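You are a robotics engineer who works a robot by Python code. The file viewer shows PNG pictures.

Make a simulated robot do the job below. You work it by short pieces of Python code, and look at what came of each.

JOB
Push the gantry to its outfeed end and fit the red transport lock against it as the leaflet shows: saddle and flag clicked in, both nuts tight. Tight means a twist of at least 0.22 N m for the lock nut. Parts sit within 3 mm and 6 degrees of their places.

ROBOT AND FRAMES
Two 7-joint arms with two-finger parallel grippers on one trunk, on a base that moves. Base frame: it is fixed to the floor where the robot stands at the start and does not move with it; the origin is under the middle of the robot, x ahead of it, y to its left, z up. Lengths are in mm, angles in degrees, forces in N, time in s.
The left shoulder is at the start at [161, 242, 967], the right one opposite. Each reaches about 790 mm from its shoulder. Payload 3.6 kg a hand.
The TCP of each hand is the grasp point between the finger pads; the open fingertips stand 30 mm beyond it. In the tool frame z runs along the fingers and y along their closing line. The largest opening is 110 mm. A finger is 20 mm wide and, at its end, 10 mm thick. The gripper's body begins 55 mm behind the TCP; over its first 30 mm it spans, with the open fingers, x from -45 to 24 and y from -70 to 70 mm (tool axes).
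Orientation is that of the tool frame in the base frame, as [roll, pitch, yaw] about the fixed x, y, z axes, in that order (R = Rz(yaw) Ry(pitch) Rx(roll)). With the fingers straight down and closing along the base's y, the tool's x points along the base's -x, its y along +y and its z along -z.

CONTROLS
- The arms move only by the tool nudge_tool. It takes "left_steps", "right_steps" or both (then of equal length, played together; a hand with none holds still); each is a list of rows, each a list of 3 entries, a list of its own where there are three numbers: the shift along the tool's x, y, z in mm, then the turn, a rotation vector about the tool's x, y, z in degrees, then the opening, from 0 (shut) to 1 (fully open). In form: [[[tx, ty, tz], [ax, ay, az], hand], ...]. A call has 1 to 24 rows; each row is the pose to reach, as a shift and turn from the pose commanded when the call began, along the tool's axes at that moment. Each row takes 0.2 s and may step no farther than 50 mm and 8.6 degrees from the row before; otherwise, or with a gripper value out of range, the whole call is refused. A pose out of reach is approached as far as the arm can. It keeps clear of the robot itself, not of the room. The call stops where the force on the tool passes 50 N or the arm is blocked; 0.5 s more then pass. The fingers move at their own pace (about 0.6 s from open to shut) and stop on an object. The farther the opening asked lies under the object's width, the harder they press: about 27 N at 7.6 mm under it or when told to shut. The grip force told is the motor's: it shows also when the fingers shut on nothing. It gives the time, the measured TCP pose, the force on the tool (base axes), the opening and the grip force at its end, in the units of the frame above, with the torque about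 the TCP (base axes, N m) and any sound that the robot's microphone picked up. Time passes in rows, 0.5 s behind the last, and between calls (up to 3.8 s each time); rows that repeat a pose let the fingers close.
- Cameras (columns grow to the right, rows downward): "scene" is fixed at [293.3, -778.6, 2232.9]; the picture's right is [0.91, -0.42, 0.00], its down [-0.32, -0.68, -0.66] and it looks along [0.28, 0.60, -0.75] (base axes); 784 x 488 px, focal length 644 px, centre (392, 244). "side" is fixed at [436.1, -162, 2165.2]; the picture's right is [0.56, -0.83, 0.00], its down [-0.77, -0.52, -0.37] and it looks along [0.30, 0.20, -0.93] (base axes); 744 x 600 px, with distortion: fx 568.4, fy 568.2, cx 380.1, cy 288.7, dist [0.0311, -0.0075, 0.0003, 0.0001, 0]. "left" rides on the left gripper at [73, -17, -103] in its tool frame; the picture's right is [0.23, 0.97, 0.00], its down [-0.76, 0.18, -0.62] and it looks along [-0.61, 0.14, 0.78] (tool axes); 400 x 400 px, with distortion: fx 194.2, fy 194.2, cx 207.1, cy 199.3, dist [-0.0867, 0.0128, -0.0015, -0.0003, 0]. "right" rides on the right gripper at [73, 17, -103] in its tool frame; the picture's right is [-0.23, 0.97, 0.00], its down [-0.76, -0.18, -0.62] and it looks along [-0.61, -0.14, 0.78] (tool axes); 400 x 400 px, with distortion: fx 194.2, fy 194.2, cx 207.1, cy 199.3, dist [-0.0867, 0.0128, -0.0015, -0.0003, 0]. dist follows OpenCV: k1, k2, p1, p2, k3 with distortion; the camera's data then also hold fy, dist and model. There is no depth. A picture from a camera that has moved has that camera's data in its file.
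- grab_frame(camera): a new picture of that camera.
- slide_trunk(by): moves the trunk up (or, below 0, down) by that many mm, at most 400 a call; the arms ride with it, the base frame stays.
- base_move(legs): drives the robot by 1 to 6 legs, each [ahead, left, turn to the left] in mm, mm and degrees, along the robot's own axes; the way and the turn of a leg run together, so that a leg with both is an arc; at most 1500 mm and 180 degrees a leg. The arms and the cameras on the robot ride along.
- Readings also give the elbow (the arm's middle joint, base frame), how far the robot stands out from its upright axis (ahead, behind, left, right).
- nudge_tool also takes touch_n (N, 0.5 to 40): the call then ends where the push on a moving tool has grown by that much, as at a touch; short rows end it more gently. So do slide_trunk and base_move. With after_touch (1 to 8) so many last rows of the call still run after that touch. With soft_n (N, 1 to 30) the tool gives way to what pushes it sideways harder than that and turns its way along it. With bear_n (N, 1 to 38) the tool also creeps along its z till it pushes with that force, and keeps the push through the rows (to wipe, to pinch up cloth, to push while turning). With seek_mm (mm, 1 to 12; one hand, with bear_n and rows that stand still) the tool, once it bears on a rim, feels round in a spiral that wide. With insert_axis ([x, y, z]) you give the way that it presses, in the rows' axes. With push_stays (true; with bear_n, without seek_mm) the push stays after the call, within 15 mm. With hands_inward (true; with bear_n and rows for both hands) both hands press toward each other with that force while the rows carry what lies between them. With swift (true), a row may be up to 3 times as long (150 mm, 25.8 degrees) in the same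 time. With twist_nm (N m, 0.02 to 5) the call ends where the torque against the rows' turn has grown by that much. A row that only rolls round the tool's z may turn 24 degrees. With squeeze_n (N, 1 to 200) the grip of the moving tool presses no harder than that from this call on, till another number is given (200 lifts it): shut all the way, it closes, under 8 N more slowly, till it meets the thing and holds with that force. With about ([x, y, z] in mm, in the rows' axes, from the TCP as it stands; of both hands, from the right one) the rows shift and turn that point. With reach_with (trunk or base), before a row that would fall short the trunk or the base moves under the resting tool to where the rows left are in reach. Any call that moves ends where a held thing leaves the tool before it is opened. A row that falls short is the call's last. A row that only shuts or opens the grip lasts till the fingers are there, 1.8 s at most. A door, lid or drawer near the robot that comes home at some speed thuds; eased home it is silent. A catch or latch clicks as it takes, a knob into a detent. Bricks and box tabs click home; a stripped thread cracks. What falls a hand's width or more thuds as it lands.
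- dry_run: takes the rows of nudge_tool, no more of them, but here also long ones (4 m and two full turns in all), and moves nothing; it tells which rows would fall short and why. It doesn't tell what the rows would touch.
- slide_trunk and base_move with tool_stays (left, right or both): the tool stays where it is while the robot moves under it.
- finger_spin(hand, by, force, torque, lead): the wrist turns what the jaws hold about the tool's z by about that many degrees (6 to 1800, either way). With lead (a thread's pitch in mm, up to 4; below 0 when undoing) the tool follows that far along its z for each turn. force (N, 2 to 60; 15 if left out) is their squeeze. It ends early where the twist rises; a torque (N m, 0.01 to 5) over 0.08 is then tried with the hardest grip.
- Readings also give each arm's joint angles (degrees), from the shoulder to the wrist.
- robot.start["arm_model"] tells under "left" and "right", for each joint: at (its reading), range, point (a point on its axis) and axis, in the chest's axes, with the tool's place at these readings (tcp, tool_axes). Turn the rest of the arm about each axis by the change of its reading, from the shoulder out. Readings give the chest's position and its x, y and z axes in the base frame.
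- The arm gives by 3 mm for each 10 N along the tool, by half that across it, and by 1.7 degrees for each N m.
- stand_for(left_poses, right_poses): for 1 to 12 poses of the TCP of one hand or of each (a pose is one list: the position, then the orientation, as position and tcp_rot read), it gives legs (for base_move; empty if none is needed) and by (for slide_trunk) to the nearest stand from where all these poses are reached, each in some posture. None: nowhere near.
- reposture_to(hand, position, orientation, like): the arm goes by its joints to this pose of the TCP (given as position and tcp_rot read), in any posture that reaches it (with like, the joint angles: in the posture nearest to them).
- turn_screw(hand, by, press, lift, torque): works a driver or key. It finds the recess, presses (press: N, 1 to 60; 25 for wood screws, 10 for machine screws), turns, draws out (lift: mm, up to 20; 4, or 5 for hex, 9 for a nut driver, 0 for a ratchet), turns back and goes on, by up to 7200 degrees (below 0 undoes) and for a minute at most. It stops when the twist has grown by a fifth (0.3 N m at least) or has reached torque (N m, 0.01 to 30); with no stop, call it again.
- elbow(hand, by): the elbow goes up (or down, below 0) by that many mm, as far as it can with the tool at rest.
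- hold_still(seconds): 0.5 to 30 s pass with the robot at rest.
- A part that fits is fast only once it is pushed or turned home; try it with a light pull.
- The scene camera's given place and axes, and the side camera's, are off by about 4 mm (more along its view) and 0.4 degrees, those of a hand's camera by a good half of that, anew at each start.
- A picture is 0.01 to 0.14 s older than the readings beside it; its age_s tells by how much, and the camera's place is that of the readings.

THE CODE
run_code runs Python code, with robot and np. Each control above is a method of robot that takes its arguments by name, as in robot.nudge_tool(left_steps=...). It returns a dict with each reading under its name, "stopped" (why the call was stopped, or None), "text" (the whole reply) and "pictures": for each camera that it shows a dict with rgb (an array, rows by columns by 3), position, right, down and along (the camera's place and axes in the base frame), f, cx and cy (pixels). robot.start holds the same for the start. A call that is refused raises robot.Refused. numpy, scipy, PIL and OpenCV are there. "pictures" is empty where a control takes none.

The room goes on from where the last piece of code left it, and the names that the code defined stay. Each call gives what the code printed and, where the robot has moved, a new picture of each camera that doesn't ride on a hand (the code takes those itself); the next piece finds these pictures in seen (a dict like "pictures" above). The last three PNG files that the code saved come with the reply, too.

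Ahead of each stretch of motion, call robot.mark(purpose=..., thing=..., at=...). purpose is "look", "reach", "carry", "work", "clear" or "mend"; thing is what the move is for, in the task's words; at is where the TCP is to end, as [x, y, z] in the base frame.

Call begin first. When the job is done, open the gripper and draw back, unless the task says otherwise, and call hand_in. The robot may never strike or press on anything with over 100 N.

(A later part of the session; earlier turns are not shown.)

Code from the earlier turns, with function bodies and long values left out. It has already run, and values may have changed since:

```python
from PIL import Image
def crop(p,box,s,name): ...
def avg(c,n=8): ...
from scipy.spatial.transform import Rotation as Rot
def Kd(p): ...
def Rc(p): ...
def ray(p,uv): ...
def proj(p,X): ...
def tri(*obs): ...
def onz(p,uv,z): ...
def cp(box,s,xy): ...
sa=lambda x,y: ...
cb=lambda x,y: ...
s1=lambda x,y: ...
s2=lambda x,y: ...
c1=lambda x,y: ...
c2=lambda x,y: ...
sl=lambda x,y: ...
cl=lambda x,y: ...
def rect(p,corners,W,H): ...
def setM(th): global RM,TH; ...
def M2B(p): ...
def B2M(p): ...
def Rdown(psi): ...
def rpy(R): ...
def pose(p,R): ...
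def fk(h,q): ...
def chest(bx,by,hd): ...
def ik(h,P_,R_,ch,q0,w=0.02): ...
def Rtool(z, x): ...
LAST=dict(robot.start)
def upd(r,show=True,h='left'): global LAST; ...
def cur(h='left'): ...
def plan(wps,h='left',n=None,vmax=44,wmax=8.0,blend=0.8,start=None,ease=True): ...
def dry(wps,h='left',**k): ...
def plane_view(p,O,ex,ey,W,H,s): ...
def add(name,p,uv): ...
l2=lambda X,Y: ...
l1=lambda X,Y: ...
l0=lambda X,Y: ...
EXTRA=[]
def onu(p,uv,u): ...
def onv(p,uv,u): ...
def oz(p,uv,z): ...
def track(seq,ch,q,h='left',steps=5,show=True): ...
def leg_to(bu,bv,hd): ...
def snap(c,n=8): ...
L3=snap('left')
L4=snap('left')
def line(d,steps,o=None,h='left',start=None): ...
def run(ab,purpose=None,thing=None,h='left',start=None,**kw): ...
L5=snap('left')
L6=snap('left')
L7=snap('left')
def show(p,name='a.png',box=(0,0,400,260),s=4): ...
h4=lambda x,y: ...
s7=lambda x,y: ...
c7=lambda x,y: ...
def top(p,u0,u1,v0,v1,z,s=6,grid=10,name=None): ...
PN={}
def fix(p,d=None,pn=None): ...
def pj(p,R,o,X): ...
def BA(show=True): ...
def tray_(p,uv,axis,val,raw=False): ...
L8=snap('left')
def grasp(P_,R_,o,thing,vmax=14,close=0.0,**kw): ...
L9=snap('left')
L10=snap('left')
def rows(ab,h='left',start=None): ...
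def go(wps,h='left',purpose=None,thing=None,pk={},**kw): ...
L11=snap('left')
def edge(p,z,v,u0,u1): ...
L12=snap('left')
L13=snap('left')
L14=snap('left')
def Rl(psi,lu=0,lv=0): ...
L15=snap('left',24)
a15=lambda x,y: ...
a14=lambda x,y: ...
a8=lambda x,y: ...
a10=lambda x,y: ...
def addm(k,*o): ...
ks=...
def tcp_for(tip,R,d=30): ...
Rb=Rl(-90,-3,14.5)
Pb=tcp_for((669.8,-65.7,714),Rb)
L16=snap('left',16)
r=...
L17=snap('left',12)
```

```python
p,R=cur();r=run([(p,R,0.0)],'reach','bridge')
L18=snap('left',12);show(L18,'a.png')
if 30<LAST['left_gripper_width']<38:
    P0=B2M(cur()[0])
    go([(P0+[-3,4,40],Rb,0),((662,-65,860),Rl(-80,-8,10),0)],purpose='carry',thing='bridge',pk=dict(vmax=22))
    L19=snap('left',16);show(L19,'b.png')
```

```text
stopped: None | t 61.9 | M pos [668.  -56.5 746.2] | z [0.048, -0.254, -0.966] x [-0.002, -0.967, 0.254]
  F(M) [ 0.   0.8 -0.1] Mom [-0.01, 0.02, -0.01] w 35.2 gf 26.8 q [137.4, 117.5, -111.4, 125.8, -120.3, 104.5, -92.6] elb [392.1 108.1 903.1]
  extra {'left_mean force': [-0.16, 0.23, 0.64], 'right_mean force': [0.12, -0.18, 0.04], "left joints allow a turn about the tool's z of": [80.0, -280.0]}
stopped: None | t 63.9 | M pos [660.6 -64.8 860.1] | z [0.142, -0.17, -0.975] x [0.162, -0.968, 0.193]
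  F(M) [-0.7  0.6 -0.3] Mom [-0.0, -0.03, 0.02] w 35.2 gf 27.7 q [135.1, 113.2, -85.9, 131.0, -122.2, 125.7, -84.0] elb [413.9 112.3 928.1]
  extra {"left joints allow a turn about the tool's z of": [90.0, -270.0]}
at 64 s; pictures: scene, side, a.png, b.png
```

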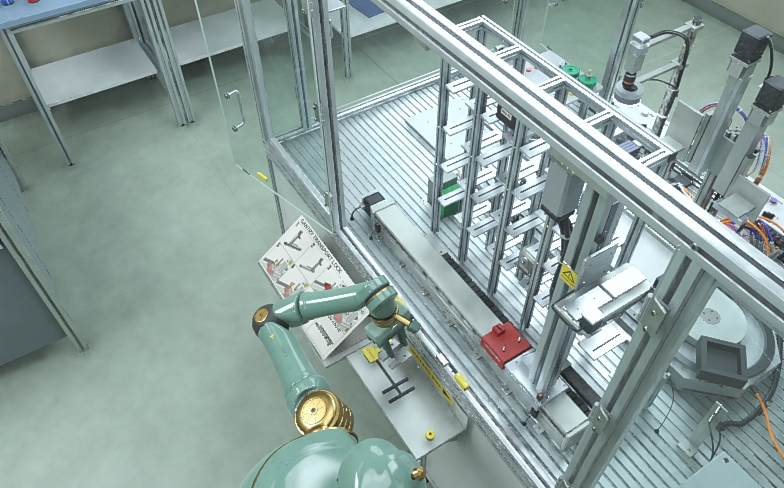

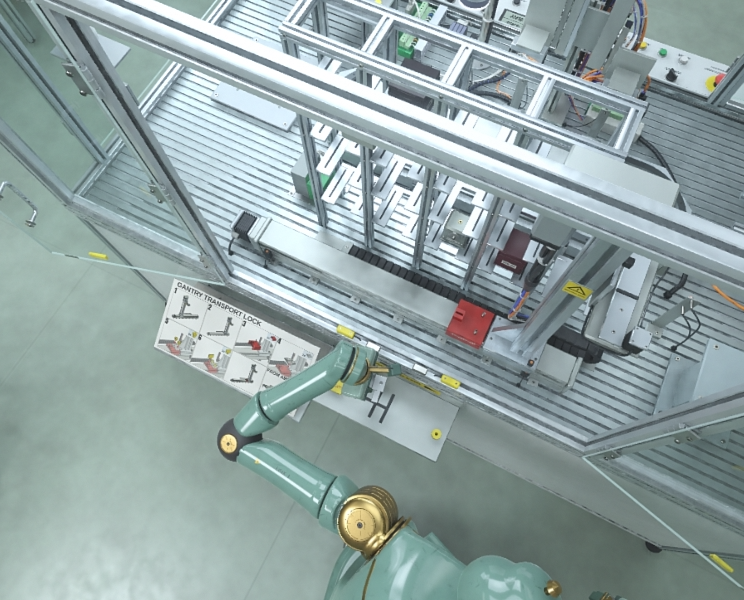

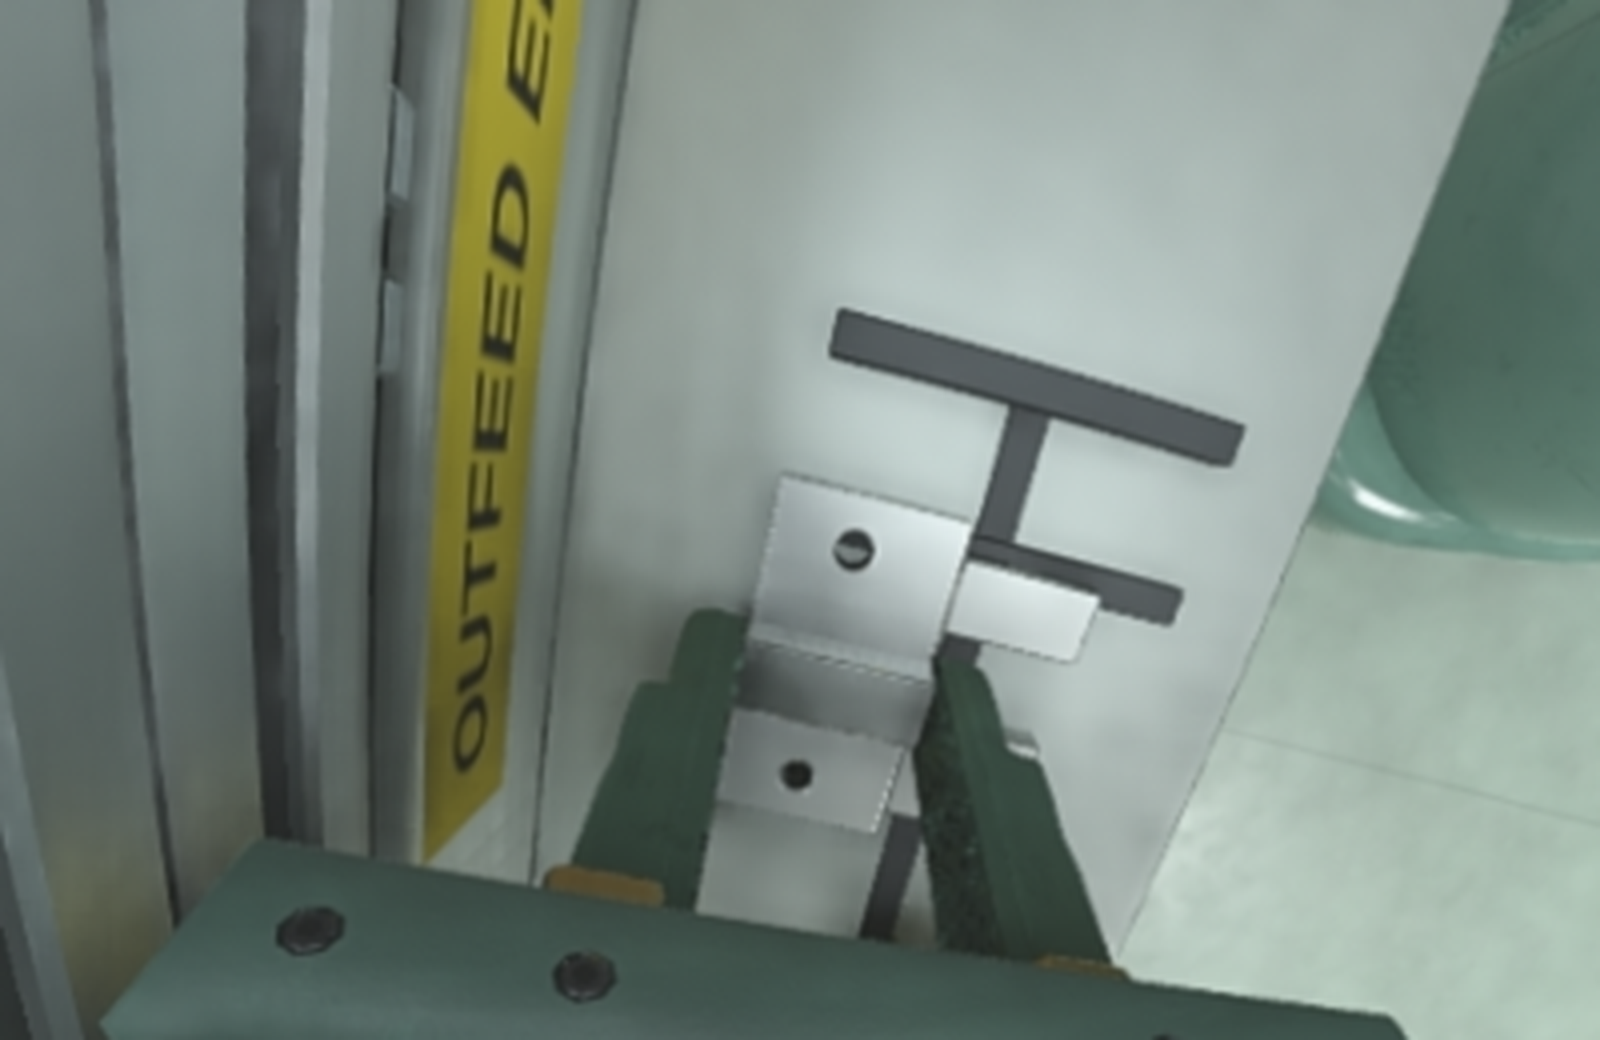

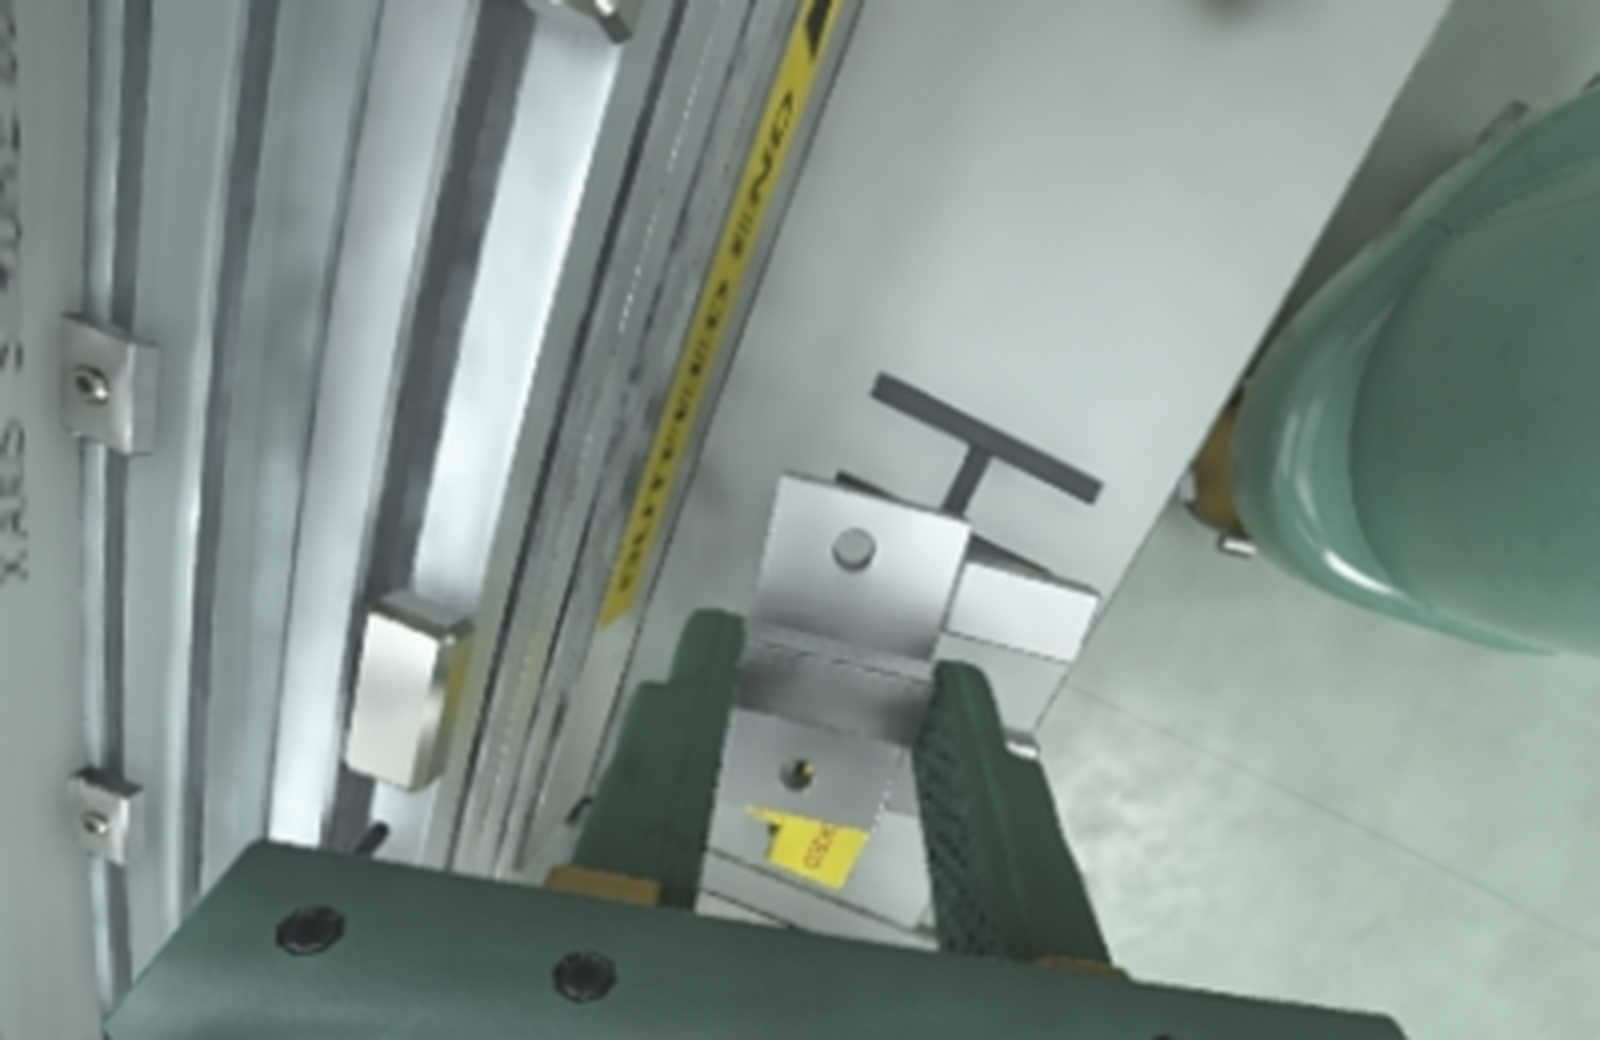

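```python
b17={'holeR':(845,550),'holeL':(789,774),'brFR':(774,477),'brNR':(963,524),'brNL':(868,832),'brFL':(709,796),'ribFR':(739,643),'ribNR':(924,680),'ribNL':(901,745),'prRo':(1091,596),'prRi':(1069,661),'barN':(1171,627)}
for k,uv in b17.items(): add(k,L17,h4(*uv))
EXTRA.append(lambda D,X:[(np.linalg.norm(X['holeR']-X['holeL'])-48.3)/0.3])
X=BA(['holeR','holeL','brNR','brFR','brNL','brFL','ribNR','ribNL','ribFR','prRo','prRi'])
Pp=np.array([X[k] for k in ['holeR','holeL','brNR','brFR','brNL','brFL']]);c=Pp.mean(0);n=np.linalg.svd(Pp-c)[2][2];n*=np.sign(n[2]);print('normal',np.round(np.degrees(B2M(n)),1))
n=M2B((0,np.sin(np.radians(6.2)),np.cos(np.radians(6.2))))
t,R=L17['tcp'];nT=R.T@n;cT=R.T@(c-t)
def inhand(p,uv,cT,nT):
    o,v=ray(fix(p,pn=np.zeros(6)),uv);t,R=p['tcp'];o=R.T@(o-t);v=R.T@v;return o+v*((cT-o)@nT)/(v@nT)
print([inhand(L17,h4(*b17[k]),cT,nT) for k in ('holeR','holeL')])
hR=inhand(L19,h4(854,550),cT,nT);hL=inhand(L19,h4(797,775),cT,nT);print(hR,hL,np.linalg.norm(hR-hL),np.round(nT,3).tolist())
for p in (L7,L8,L9,L11,L14,L15,L17,L18,L19):
    t,R=p['tcp'];print(np.round(R.T@(p['position']-t),1),np.round(R.T@p['along'],4).tolist())
def bridge_pose(ztop,du=0,dv=0):
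    ex=(hR-hL)/np.linalg.norm(hR-hL);ez=nT-ex*(ex@nT);ez/=np.linalg.norm(ez);BT=np.array([ex,np.cross(ez,ex),ez]).T
    R=RM@BT.T;return np.array([884.1+du,-244.7+dv,ztop])-B2M(R@((hR+hL)/2)),R
P_,R_=bridge_pose(930);print(P_,np.round(RM.T@R_,3).tolist())
print('rack post',B2M(tri((fix(L11),h4(1355,722)),(fix(L14),h4(1383,535)))[0]))
```

```text
side [2.59, 1.29, 0.26, 0.04, 0.15, 0.0] sd [2.86, 2.88, 1.66, 0.12, 0.11, 0.07]
scene [2.43, 1.29, -1.67, 0.04, -0.32, 0.24] sd [3.22, 3.12, 2.38, 0.1, 0.1, 0.08]
left [0.24, -0.67, 1.19, 0.25, 0.04, -0.01] sd [0.39, 0.44, 0.39, 0.08, 0.07, 0.06]
holeL [673.1 -41.7 709.9] sd [0.4 0.4 1. ] [0.4, 0.6, 0.4, 0.5, 0.1, 0.2]
holeR [672.5 -89.7 714.7] sd [0.3 0.4 0.9] [0.2, 0.1, 0.1, 0.3, 0.1, 0.0, 0.1]
brNR [652.7 -99.  715.3] sd [0.4 0.4 1. ] [0.3, 0.3, 0.4, 0.5, 0.5]
brFR [688.1 -99.1 715.7] sd [0.3 0.4 1.1] [0.9, 1.0, 0.3, 0.2, 0.3]
brNL [652.6 -31.2 706.9] sd [0.5 0.7 1.7] [0.2, 0.2, 0.2, 0.2]
brFL [688.6 -34.1 711.9] sd [0.4 1.2 2.4] [0.3, 0.3, 0.3, 0.2]
ribNR [653.1 -71.3 724.2] sd [0.5 0.5 1.7] [0.3, 0.1, 0.3, 0.2]
ribNL [653.2 -57.2 721.5] sd [0.5 0.6 1.8] [0.4, 0.3, 0.3, 0.5]
ribFR [687.8 -70.5 724.4] sd [0.3 0.6 1.7] [0.4, 0.3, 0.2, 0.2]
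prRo [624.6 -92.6 713.8] sd [0.5 0.4 1. ] [0.4, 0.1, 0.3, 0.2, 0.3]
prRi [624.8 -79.4 714.1] sd [0.8 0.4 2.1] [0.5, 0.3, 0.3, 0.5]
normal [-4.1  5.4 56.9]
[array([24. , -1.7, 39.4]), array([-23.7,  -2.3,  32.3])]
[24.4 -0.5 39.4] [-23.6  -1.1  32.3] 48.62257845927404 [0.148, -0.051, -0.988]
[  73.7  -18.1 -104.3] [-0.6072, 0.1412, 0.7819]
[  73.1  -18.3 -104.1] [-0.6055, 0.1424, 0.783]
[  75.2  -16.9 -101.9] [-0.6084, 0.1422, 0.7807]
[  72.   -16.  -102.4] [-0.6066, 0.1404, 0.7825]
[  72.4  -17.3 -103.2] [-0.6074, 0.1415, 0.7817]
[  70.6  -17.4 -102.2] [-0.605, 0.1375, 0.7841]
[  74.1  -16.6 -102.4] [-0.6056, 0.1425, 0.7829]
[  74.5  -18.4 -102.2] [-0.6076, 0.14, 0.7818]
[  74.8  -17.2 -102.7] [-0.6082, 0.1424, 0.7809]
[ 878.4 -247.4  965.3] [[0.989, 0.011, 0.147], [0.004, -0.999, 0.052], [0.148, -0.051, -0.988]]
rack post [ 995.8 -178.4  934.3]
at 64 s; pictures: none, as the robot has not moved
```

```python
LS=[L3,L4,L5,L6,L7,L8,L9,L10,L11,L12,L13,L14,L15,L16,L17,L18,L19]
mt=np.array([p['tcp'][1].T@(p['position']-p['tcp'][0]) for p in LS]);print(mt.mean(0),mt.std(0))
mr=Rot.from_matrix([p['tcp'][1].T@Rc(p) for p in LS]);MR=mr.mean().as_matrix();print(np.round(MR.T,3).tolist(),np.round(np.degrees((mr*mr.mean().inv()).as_rotvec()).std(0),2).tolist())
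MT=mt.mean(0)
def tool_of(p):
    R=Rc(p)@MR.T;return p['position']-R@MT,R
for p in LS:
    t,R=tool_of(p);print(B2M(t),B2M(p['tcp'][0]),np.round(B2M(R[:,2]),4).tolist(),np.round(PN.get(id(p),np.zeros(6)),2).tolist())
```

```text
[  73.4  -17.2 -102.9] [1.1 0.7 0.9]
[[0.228, 0.974, 0.0], [-0.761, 0.178, -0.623], [-0.607, 0.142, 0.782]] [0.07, 0.08, 0.08]
[ 792.7  182.4 1020.7] [ 791.8  182.6 1021.4] [0.8884, -0.1279, -0.4408] [0.0, 0.0, 0.0, 0.0, 0.0, 0.0]
[ 851.3  155.5 1032.5] [ 853.3  155.1 1032.3] [0.8851, -0.1359, -0.4452] [0.03, -0.21, 0.07, 0.07, 0.0, -0.04]
[ 852.3 -219.6 1033.3] [ 852.7 -219.2 1032.9] [0.8876, -0.1238, -0.4436] [-0.14, 0.2, 0.09, -0.06, -0.07, 0.05]
[ 852.5 -317.5 1032.3] [ 854.2 -317.5 1033. ] [0.8885, -0.1128, -0.4448] [-0.02, 0.07, 0.09, -0.0, -0.0, -0.08]
[ 649.  -199.6  889. ] [ 648.5 -198.6  887.6] [-0.0017, -0.0029, -1.0] [0.22, 0.02, -0.12, -0.01, 0.05, 0.1]
[ 658.6 -208.8  804.8] [ 657.6 -208.8  803.8] [-0.001, -0.002, -1.0] [0.1, -0.22, -0.02, 0.02, 0.01, -0.01]
[ 660.5 -210.5  771. ] [ 660.9 -208.9  771.9] [-0.0014, -0.0002, -1.0] [-0.05, 0.1, 0.02, -0.0, -0.0, -0.05]
[ 654.2 -206.9  899.6] [ 653.2 -206.4  900. ] [0.0037, 0.0027, -1.0] [0.21, -0.15, 0.26, 0.01, 0.1, 0.09]
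[ 884.5 -193.8  967.5] [ 883.5 -192.5  968.1] [-0.003, 0.0063, -1.0] [0.01, 0.06, -0.05, -0.01, -0.02, -0.01]
[ 883.6 -191.5  927.4] [ 882.6 -191.3  927.6] [-0.0012, -0.0028, -1.0] [0.0, 0.0, 0.0, 0.0, 0.0, 0.0]
[ 883.5 -192.5  922.7] [ 884.1 -191.3  922.9] [0.0028, -0.0075, -1.0] [-0.18, -0.02, -0.0, -0.0, -0.02, 0.0]
[ 860.7 -182.3 1011.5] [ 861.1 -181.4 1011.2] [0.002, 0.0046, -1.0] [0.13, 0.07, -0.18, 0.01, 0.01, -0.03]
[654.8 -71.8 835.3] [654.1 -74.3 836.2] [0.0868, 0.0001, -0.9962] [0.35, -0.16, -0.33, 0.06, 0.08, 0.03]
[667.  -50.1 767.9] [667.2 -50.4 768.3] [0.0564, -0.249, -0.9669] [-0.03, -0.06, -0.06, 0.01, -0.0, -0.01]
[666.9 -58.4 746.6] [667.5 -57.3 747. ] [0.0509, -0.2553, -0.9655] [-1.14, 0.19, 0.28, -0.04, -0.14, -0.04]
[669.5 -57.8 745.8] [668.  -56.5 746.2] [0.0491, -0.2533, -0.9661] [0.0, 0.0, 0.0, 0.0, 0.0, 0.0]
[660.7 -66.1 860.2] [660.6 -64.8 860.1] [0.1407, -0.169, -0.9755] [0.0, 0.0, 0.0, 0.0, 0.0, 0.0]
at 64 s; pictures: none, as the robot has not moved
```

```python
def fuse(p):
    if p.get('fused') or 'tcp' not in p or p['cam']!='left': return p
    t1,R1_=tool_of(p);t2,R2=p['tcp'];t=(t1+t2)/2;R=Rot.from_matrix([R1_,R2]).mean().as_matrix()
    p['tcp']=(t,R);p['position']=t+R@MT;p['right'],p['down'],p['along']=(R@MR).T;p['fused']=True;return p
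for p in LS: fuse(p)
PN.clear()
_snap=snap
def snap(c,n=8):
    p=fuse(_snap(c,n))
    if c=='left': LAST['left_position']=p['tcp'][0].tolist();LAST['left_tcp_rot']=rpy(p['tcp'][1]).tolist()
    return p
P_,R_=bridge_pose(929)
wp=[((680,-95,940),Rl(-58,-10,5),0),((790,-160,985),Rl(-22,-10,0),0),((872,-215,985),R_,0),(P_,R_,0)]
go(wp,purpose='carry',thing='bridge',pk=dict(vmax=28,wmax=7))
L20=snap('left',12);show(L20);C20=snap('scene',3);crop(C20,(460,290,580,410),8,'b.png')
```

```text
stopped: None | t 67.6 | M pos [ 879.5 -248.7  966.4] | z [0.149, 0.047, -0.988] x [0.989, 0.002, 0.15]
  F(M) [ 0.3 -0.1 -0.7] Mom [0.0, 0.01, -0.02] w 35.2 gf 26.7 q [137.2, 49.8, -90.1, 80.0, -137.5, 136.0, -1.3] elb [ 665.6  -65.1 1047.3]
  extra {"left joints allow a turn about the tool's z of": [180.0, -190.0]}
at 68 s; pictures: scene, side, a.png, b.png
```

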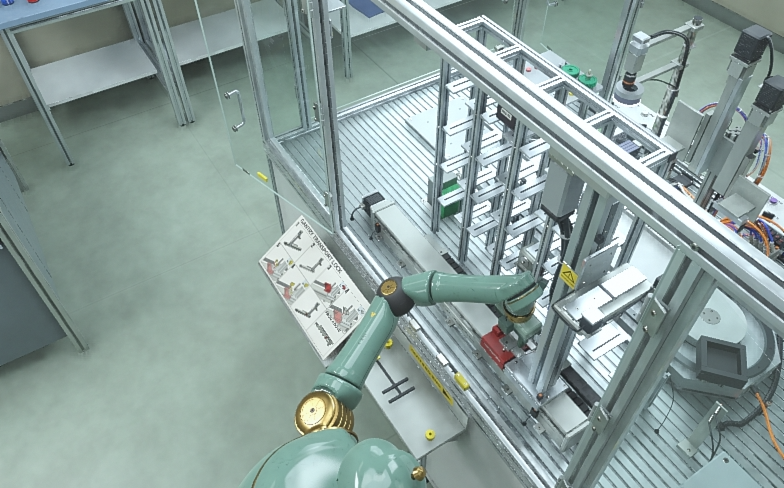

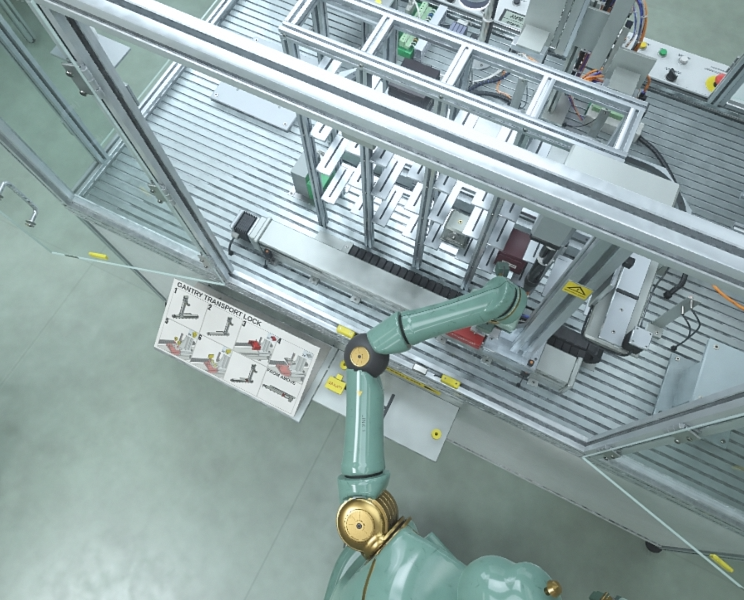

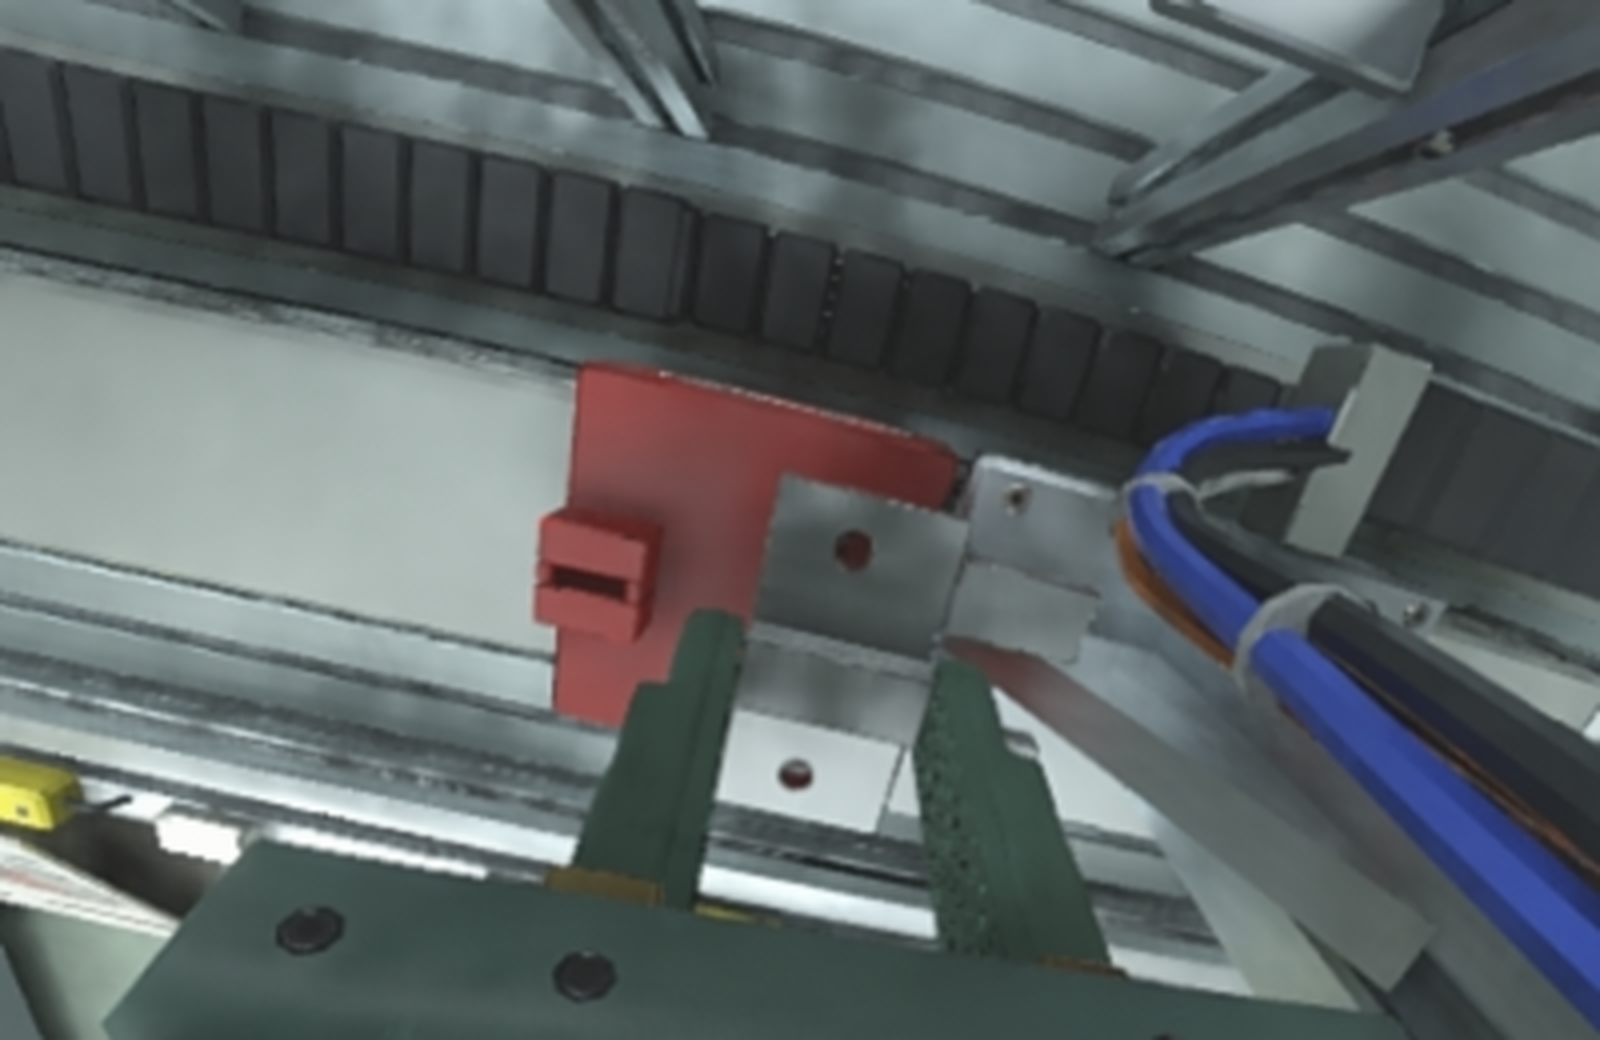

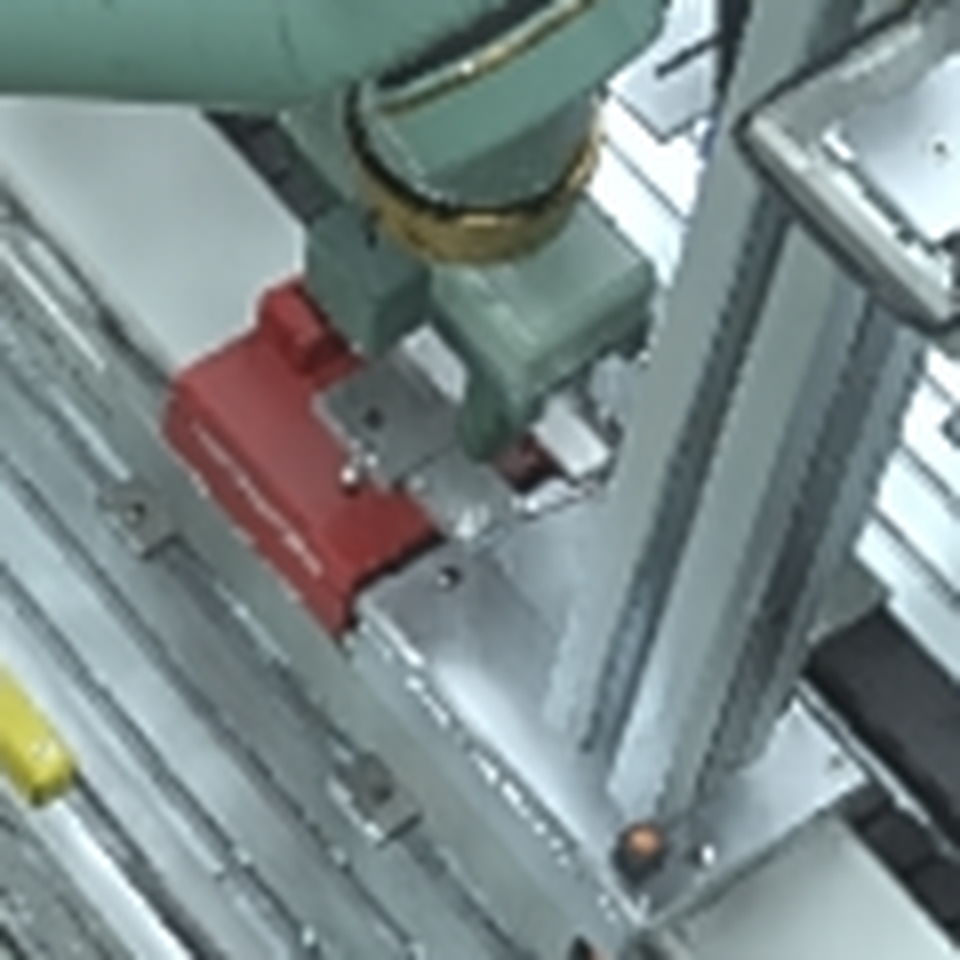

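```python
t,R=L20['tcp'];print('holes',B2M(t+R@hR),B2M(t+R@hL))
top(L20,830,940,-300,-170,888.8,9,name='a.png');top(L20,860,910,-220,-170,906.5,14,name='b.png');top(L14,860,910,-220,-170,906.5,14,name='c.png');
print('cable ties',onv(L20,h4(1290,660),-300),onv(L20,h4(1160,510),-300), 'gusset top',onv(L20,h4(1435,932),-333),onv(L20,h4(1395,990),-333))
```

```text
holes [ 909.6 -247.4  930.6] [ 861.  -247.3  930.6]
cable ties [ 919.9 -300.   986.6] [ 929.3 -300.   930.2] gusset top [ 892.4 -333.   998.1] [ 882.1 -333.   998.7]
at 68 s; pictures: a.png, b.png, c.png
```

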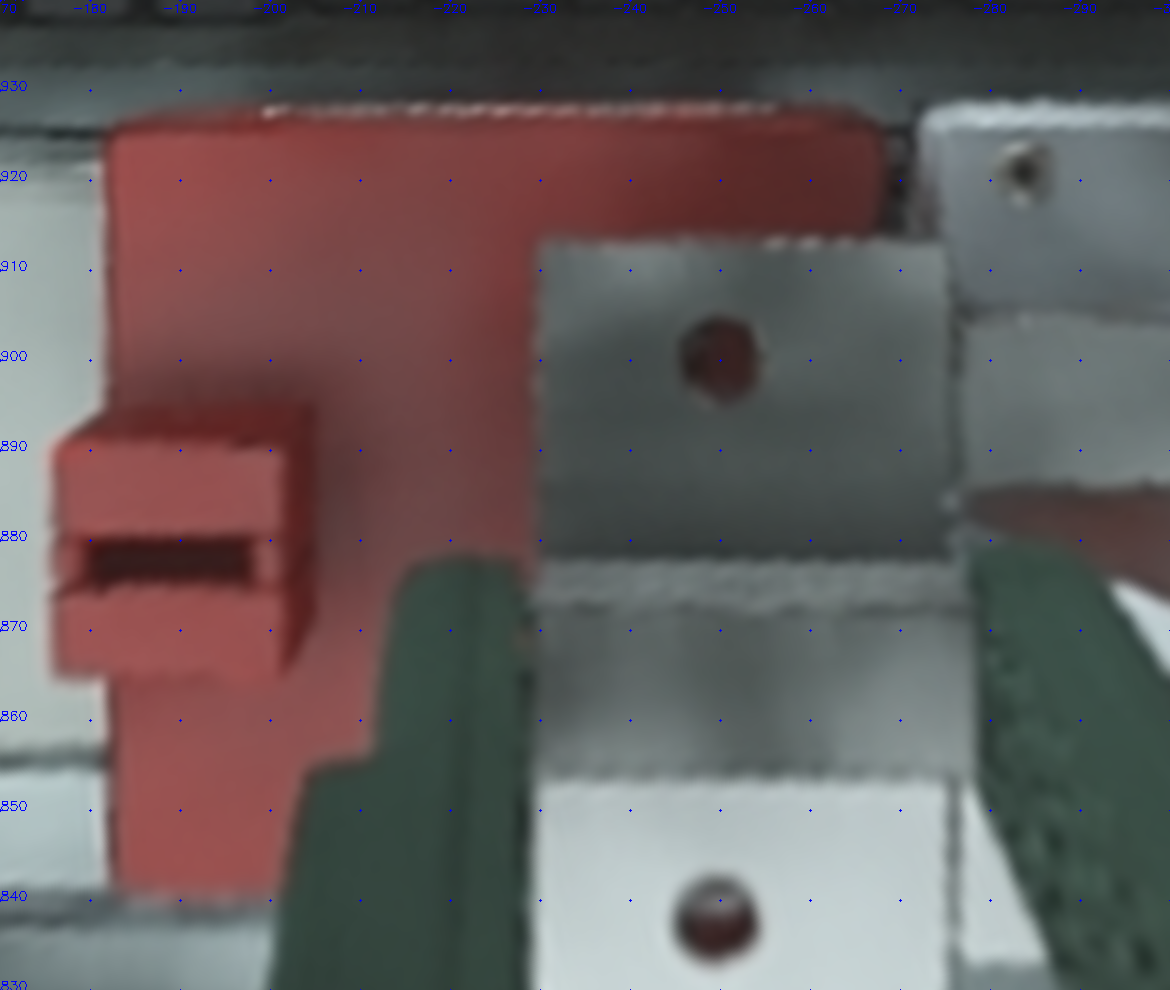

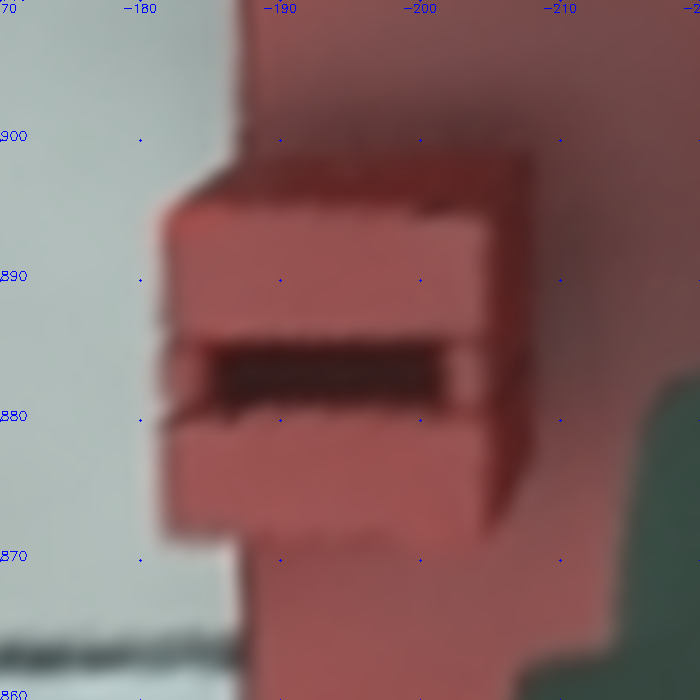

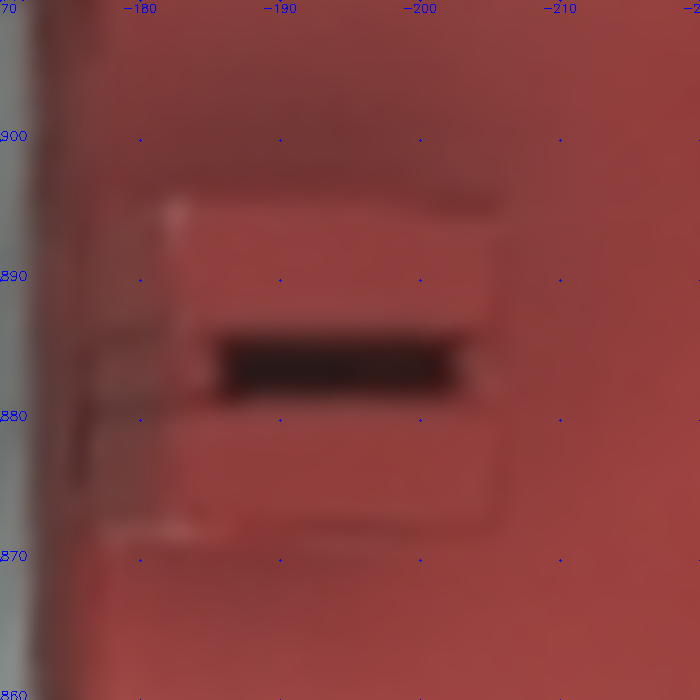

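```python
P0=B2M(cur()[0]);R=cur()[1]
d=np.array([-1.8,3.0,0])
ab=[(M2B(P0+d*min(1,(i+1)/2)+[0,0,-z]),R,0) for i,z in enumerate(np.cumsum([2,2,2,2,2,2,2,2,3,3,3,3,3,2,2,2,2]))]
r=run(ab,'carry','bridge',touch_n=4)
L21=snap('left',12);show(L21);C21=snap('scene',3);crop(C21,(460,290,580,410),8,'b.png')
t,R=L21['tcp'];print('holes',B2M(t+R@hR),B2M(t+R@hL))
```

```text
stopped: stopped in row 6 (left hand): the force on the tool changed by as much as was asked; the commanded pose now lies on the row's line, as far along as the tool got | t 69.3 | M pos [ 876.9 -245.4  958. ] | z [0.153, 0.049, -0.987] x [0.988, 0.002, 0.153]
  F(M) [ 0.2 -0.   0. ] Mom [0.04, -0.02, -0.01] w 35.2 gf 27.4 q [136.2, 51.3, -89.5, 82.3, -137.5, 135.1, 0.1] elb [ 663.9  -55.2 1042.6]
  extra {"left joints allow a turn about the tool's z of": [180.0, -180.0], 'stopped in row 6 (left hand)': "the force on the tool changed by as much as was asked; the commanded pose now lies on the row's line, as far along as the tool got"}
holes [ 906.9 -243.4  922.6] [ 858.2 -243.2  922.3]
at 69 s; pictures: scene, side, a.png, b.png
```

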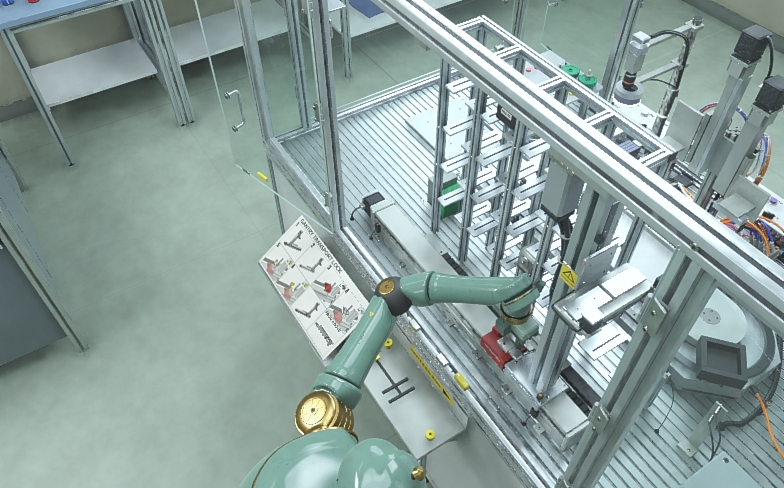

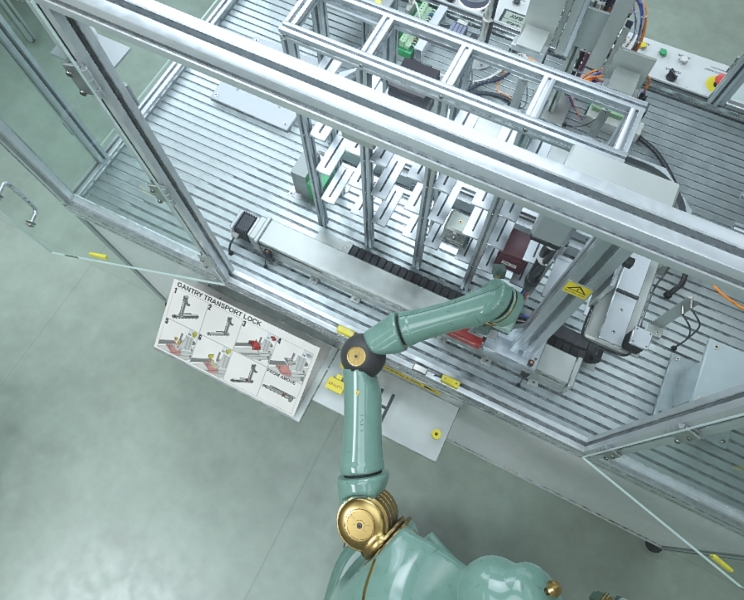

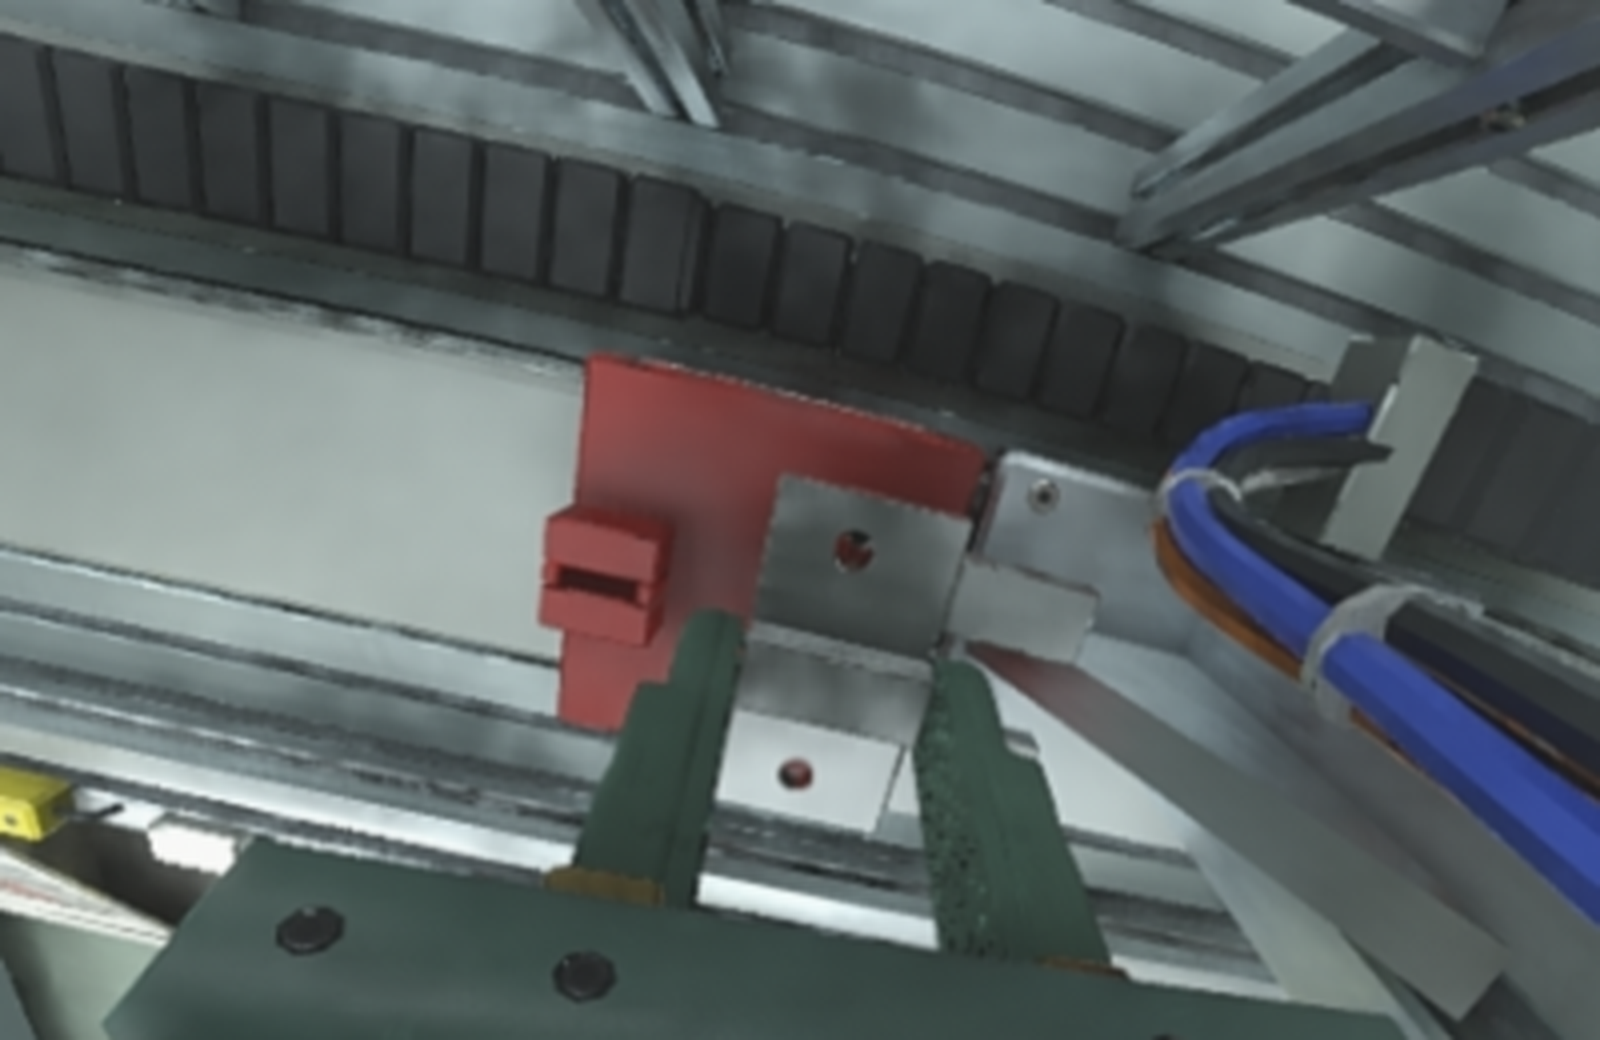

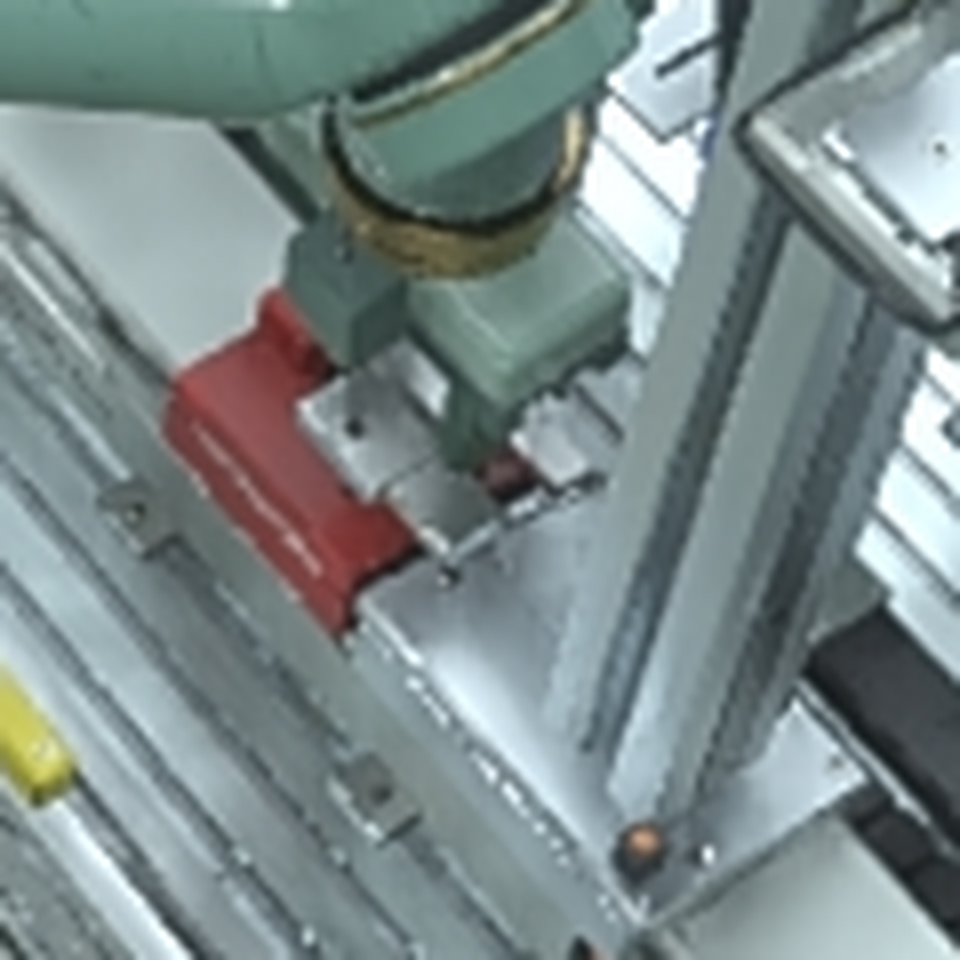

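```python
L21=snap('left',30)
a=top(L21,895,920,-257,-232,914,30,5);b=top(L21,868,898,-208,-178,906.5,25,5)
Image.fromarray(np.hstack([a,b])).save('a.png')
top(L21,830,940,-300,-170,888.8,9,name='b.png');
t,R=L21['tcp'];print('holes',B2M(t+R@hR),B2M(t+R@hL),'cam',B2M(fix(L21)['position']))
```

```text
holes [ 906.8 -243.6  922.4] [ 858.1 -243.5  922.2] cam [ 933.3 -234.2 1069.9]
at 69 s; pictures: a.png, b.png
```

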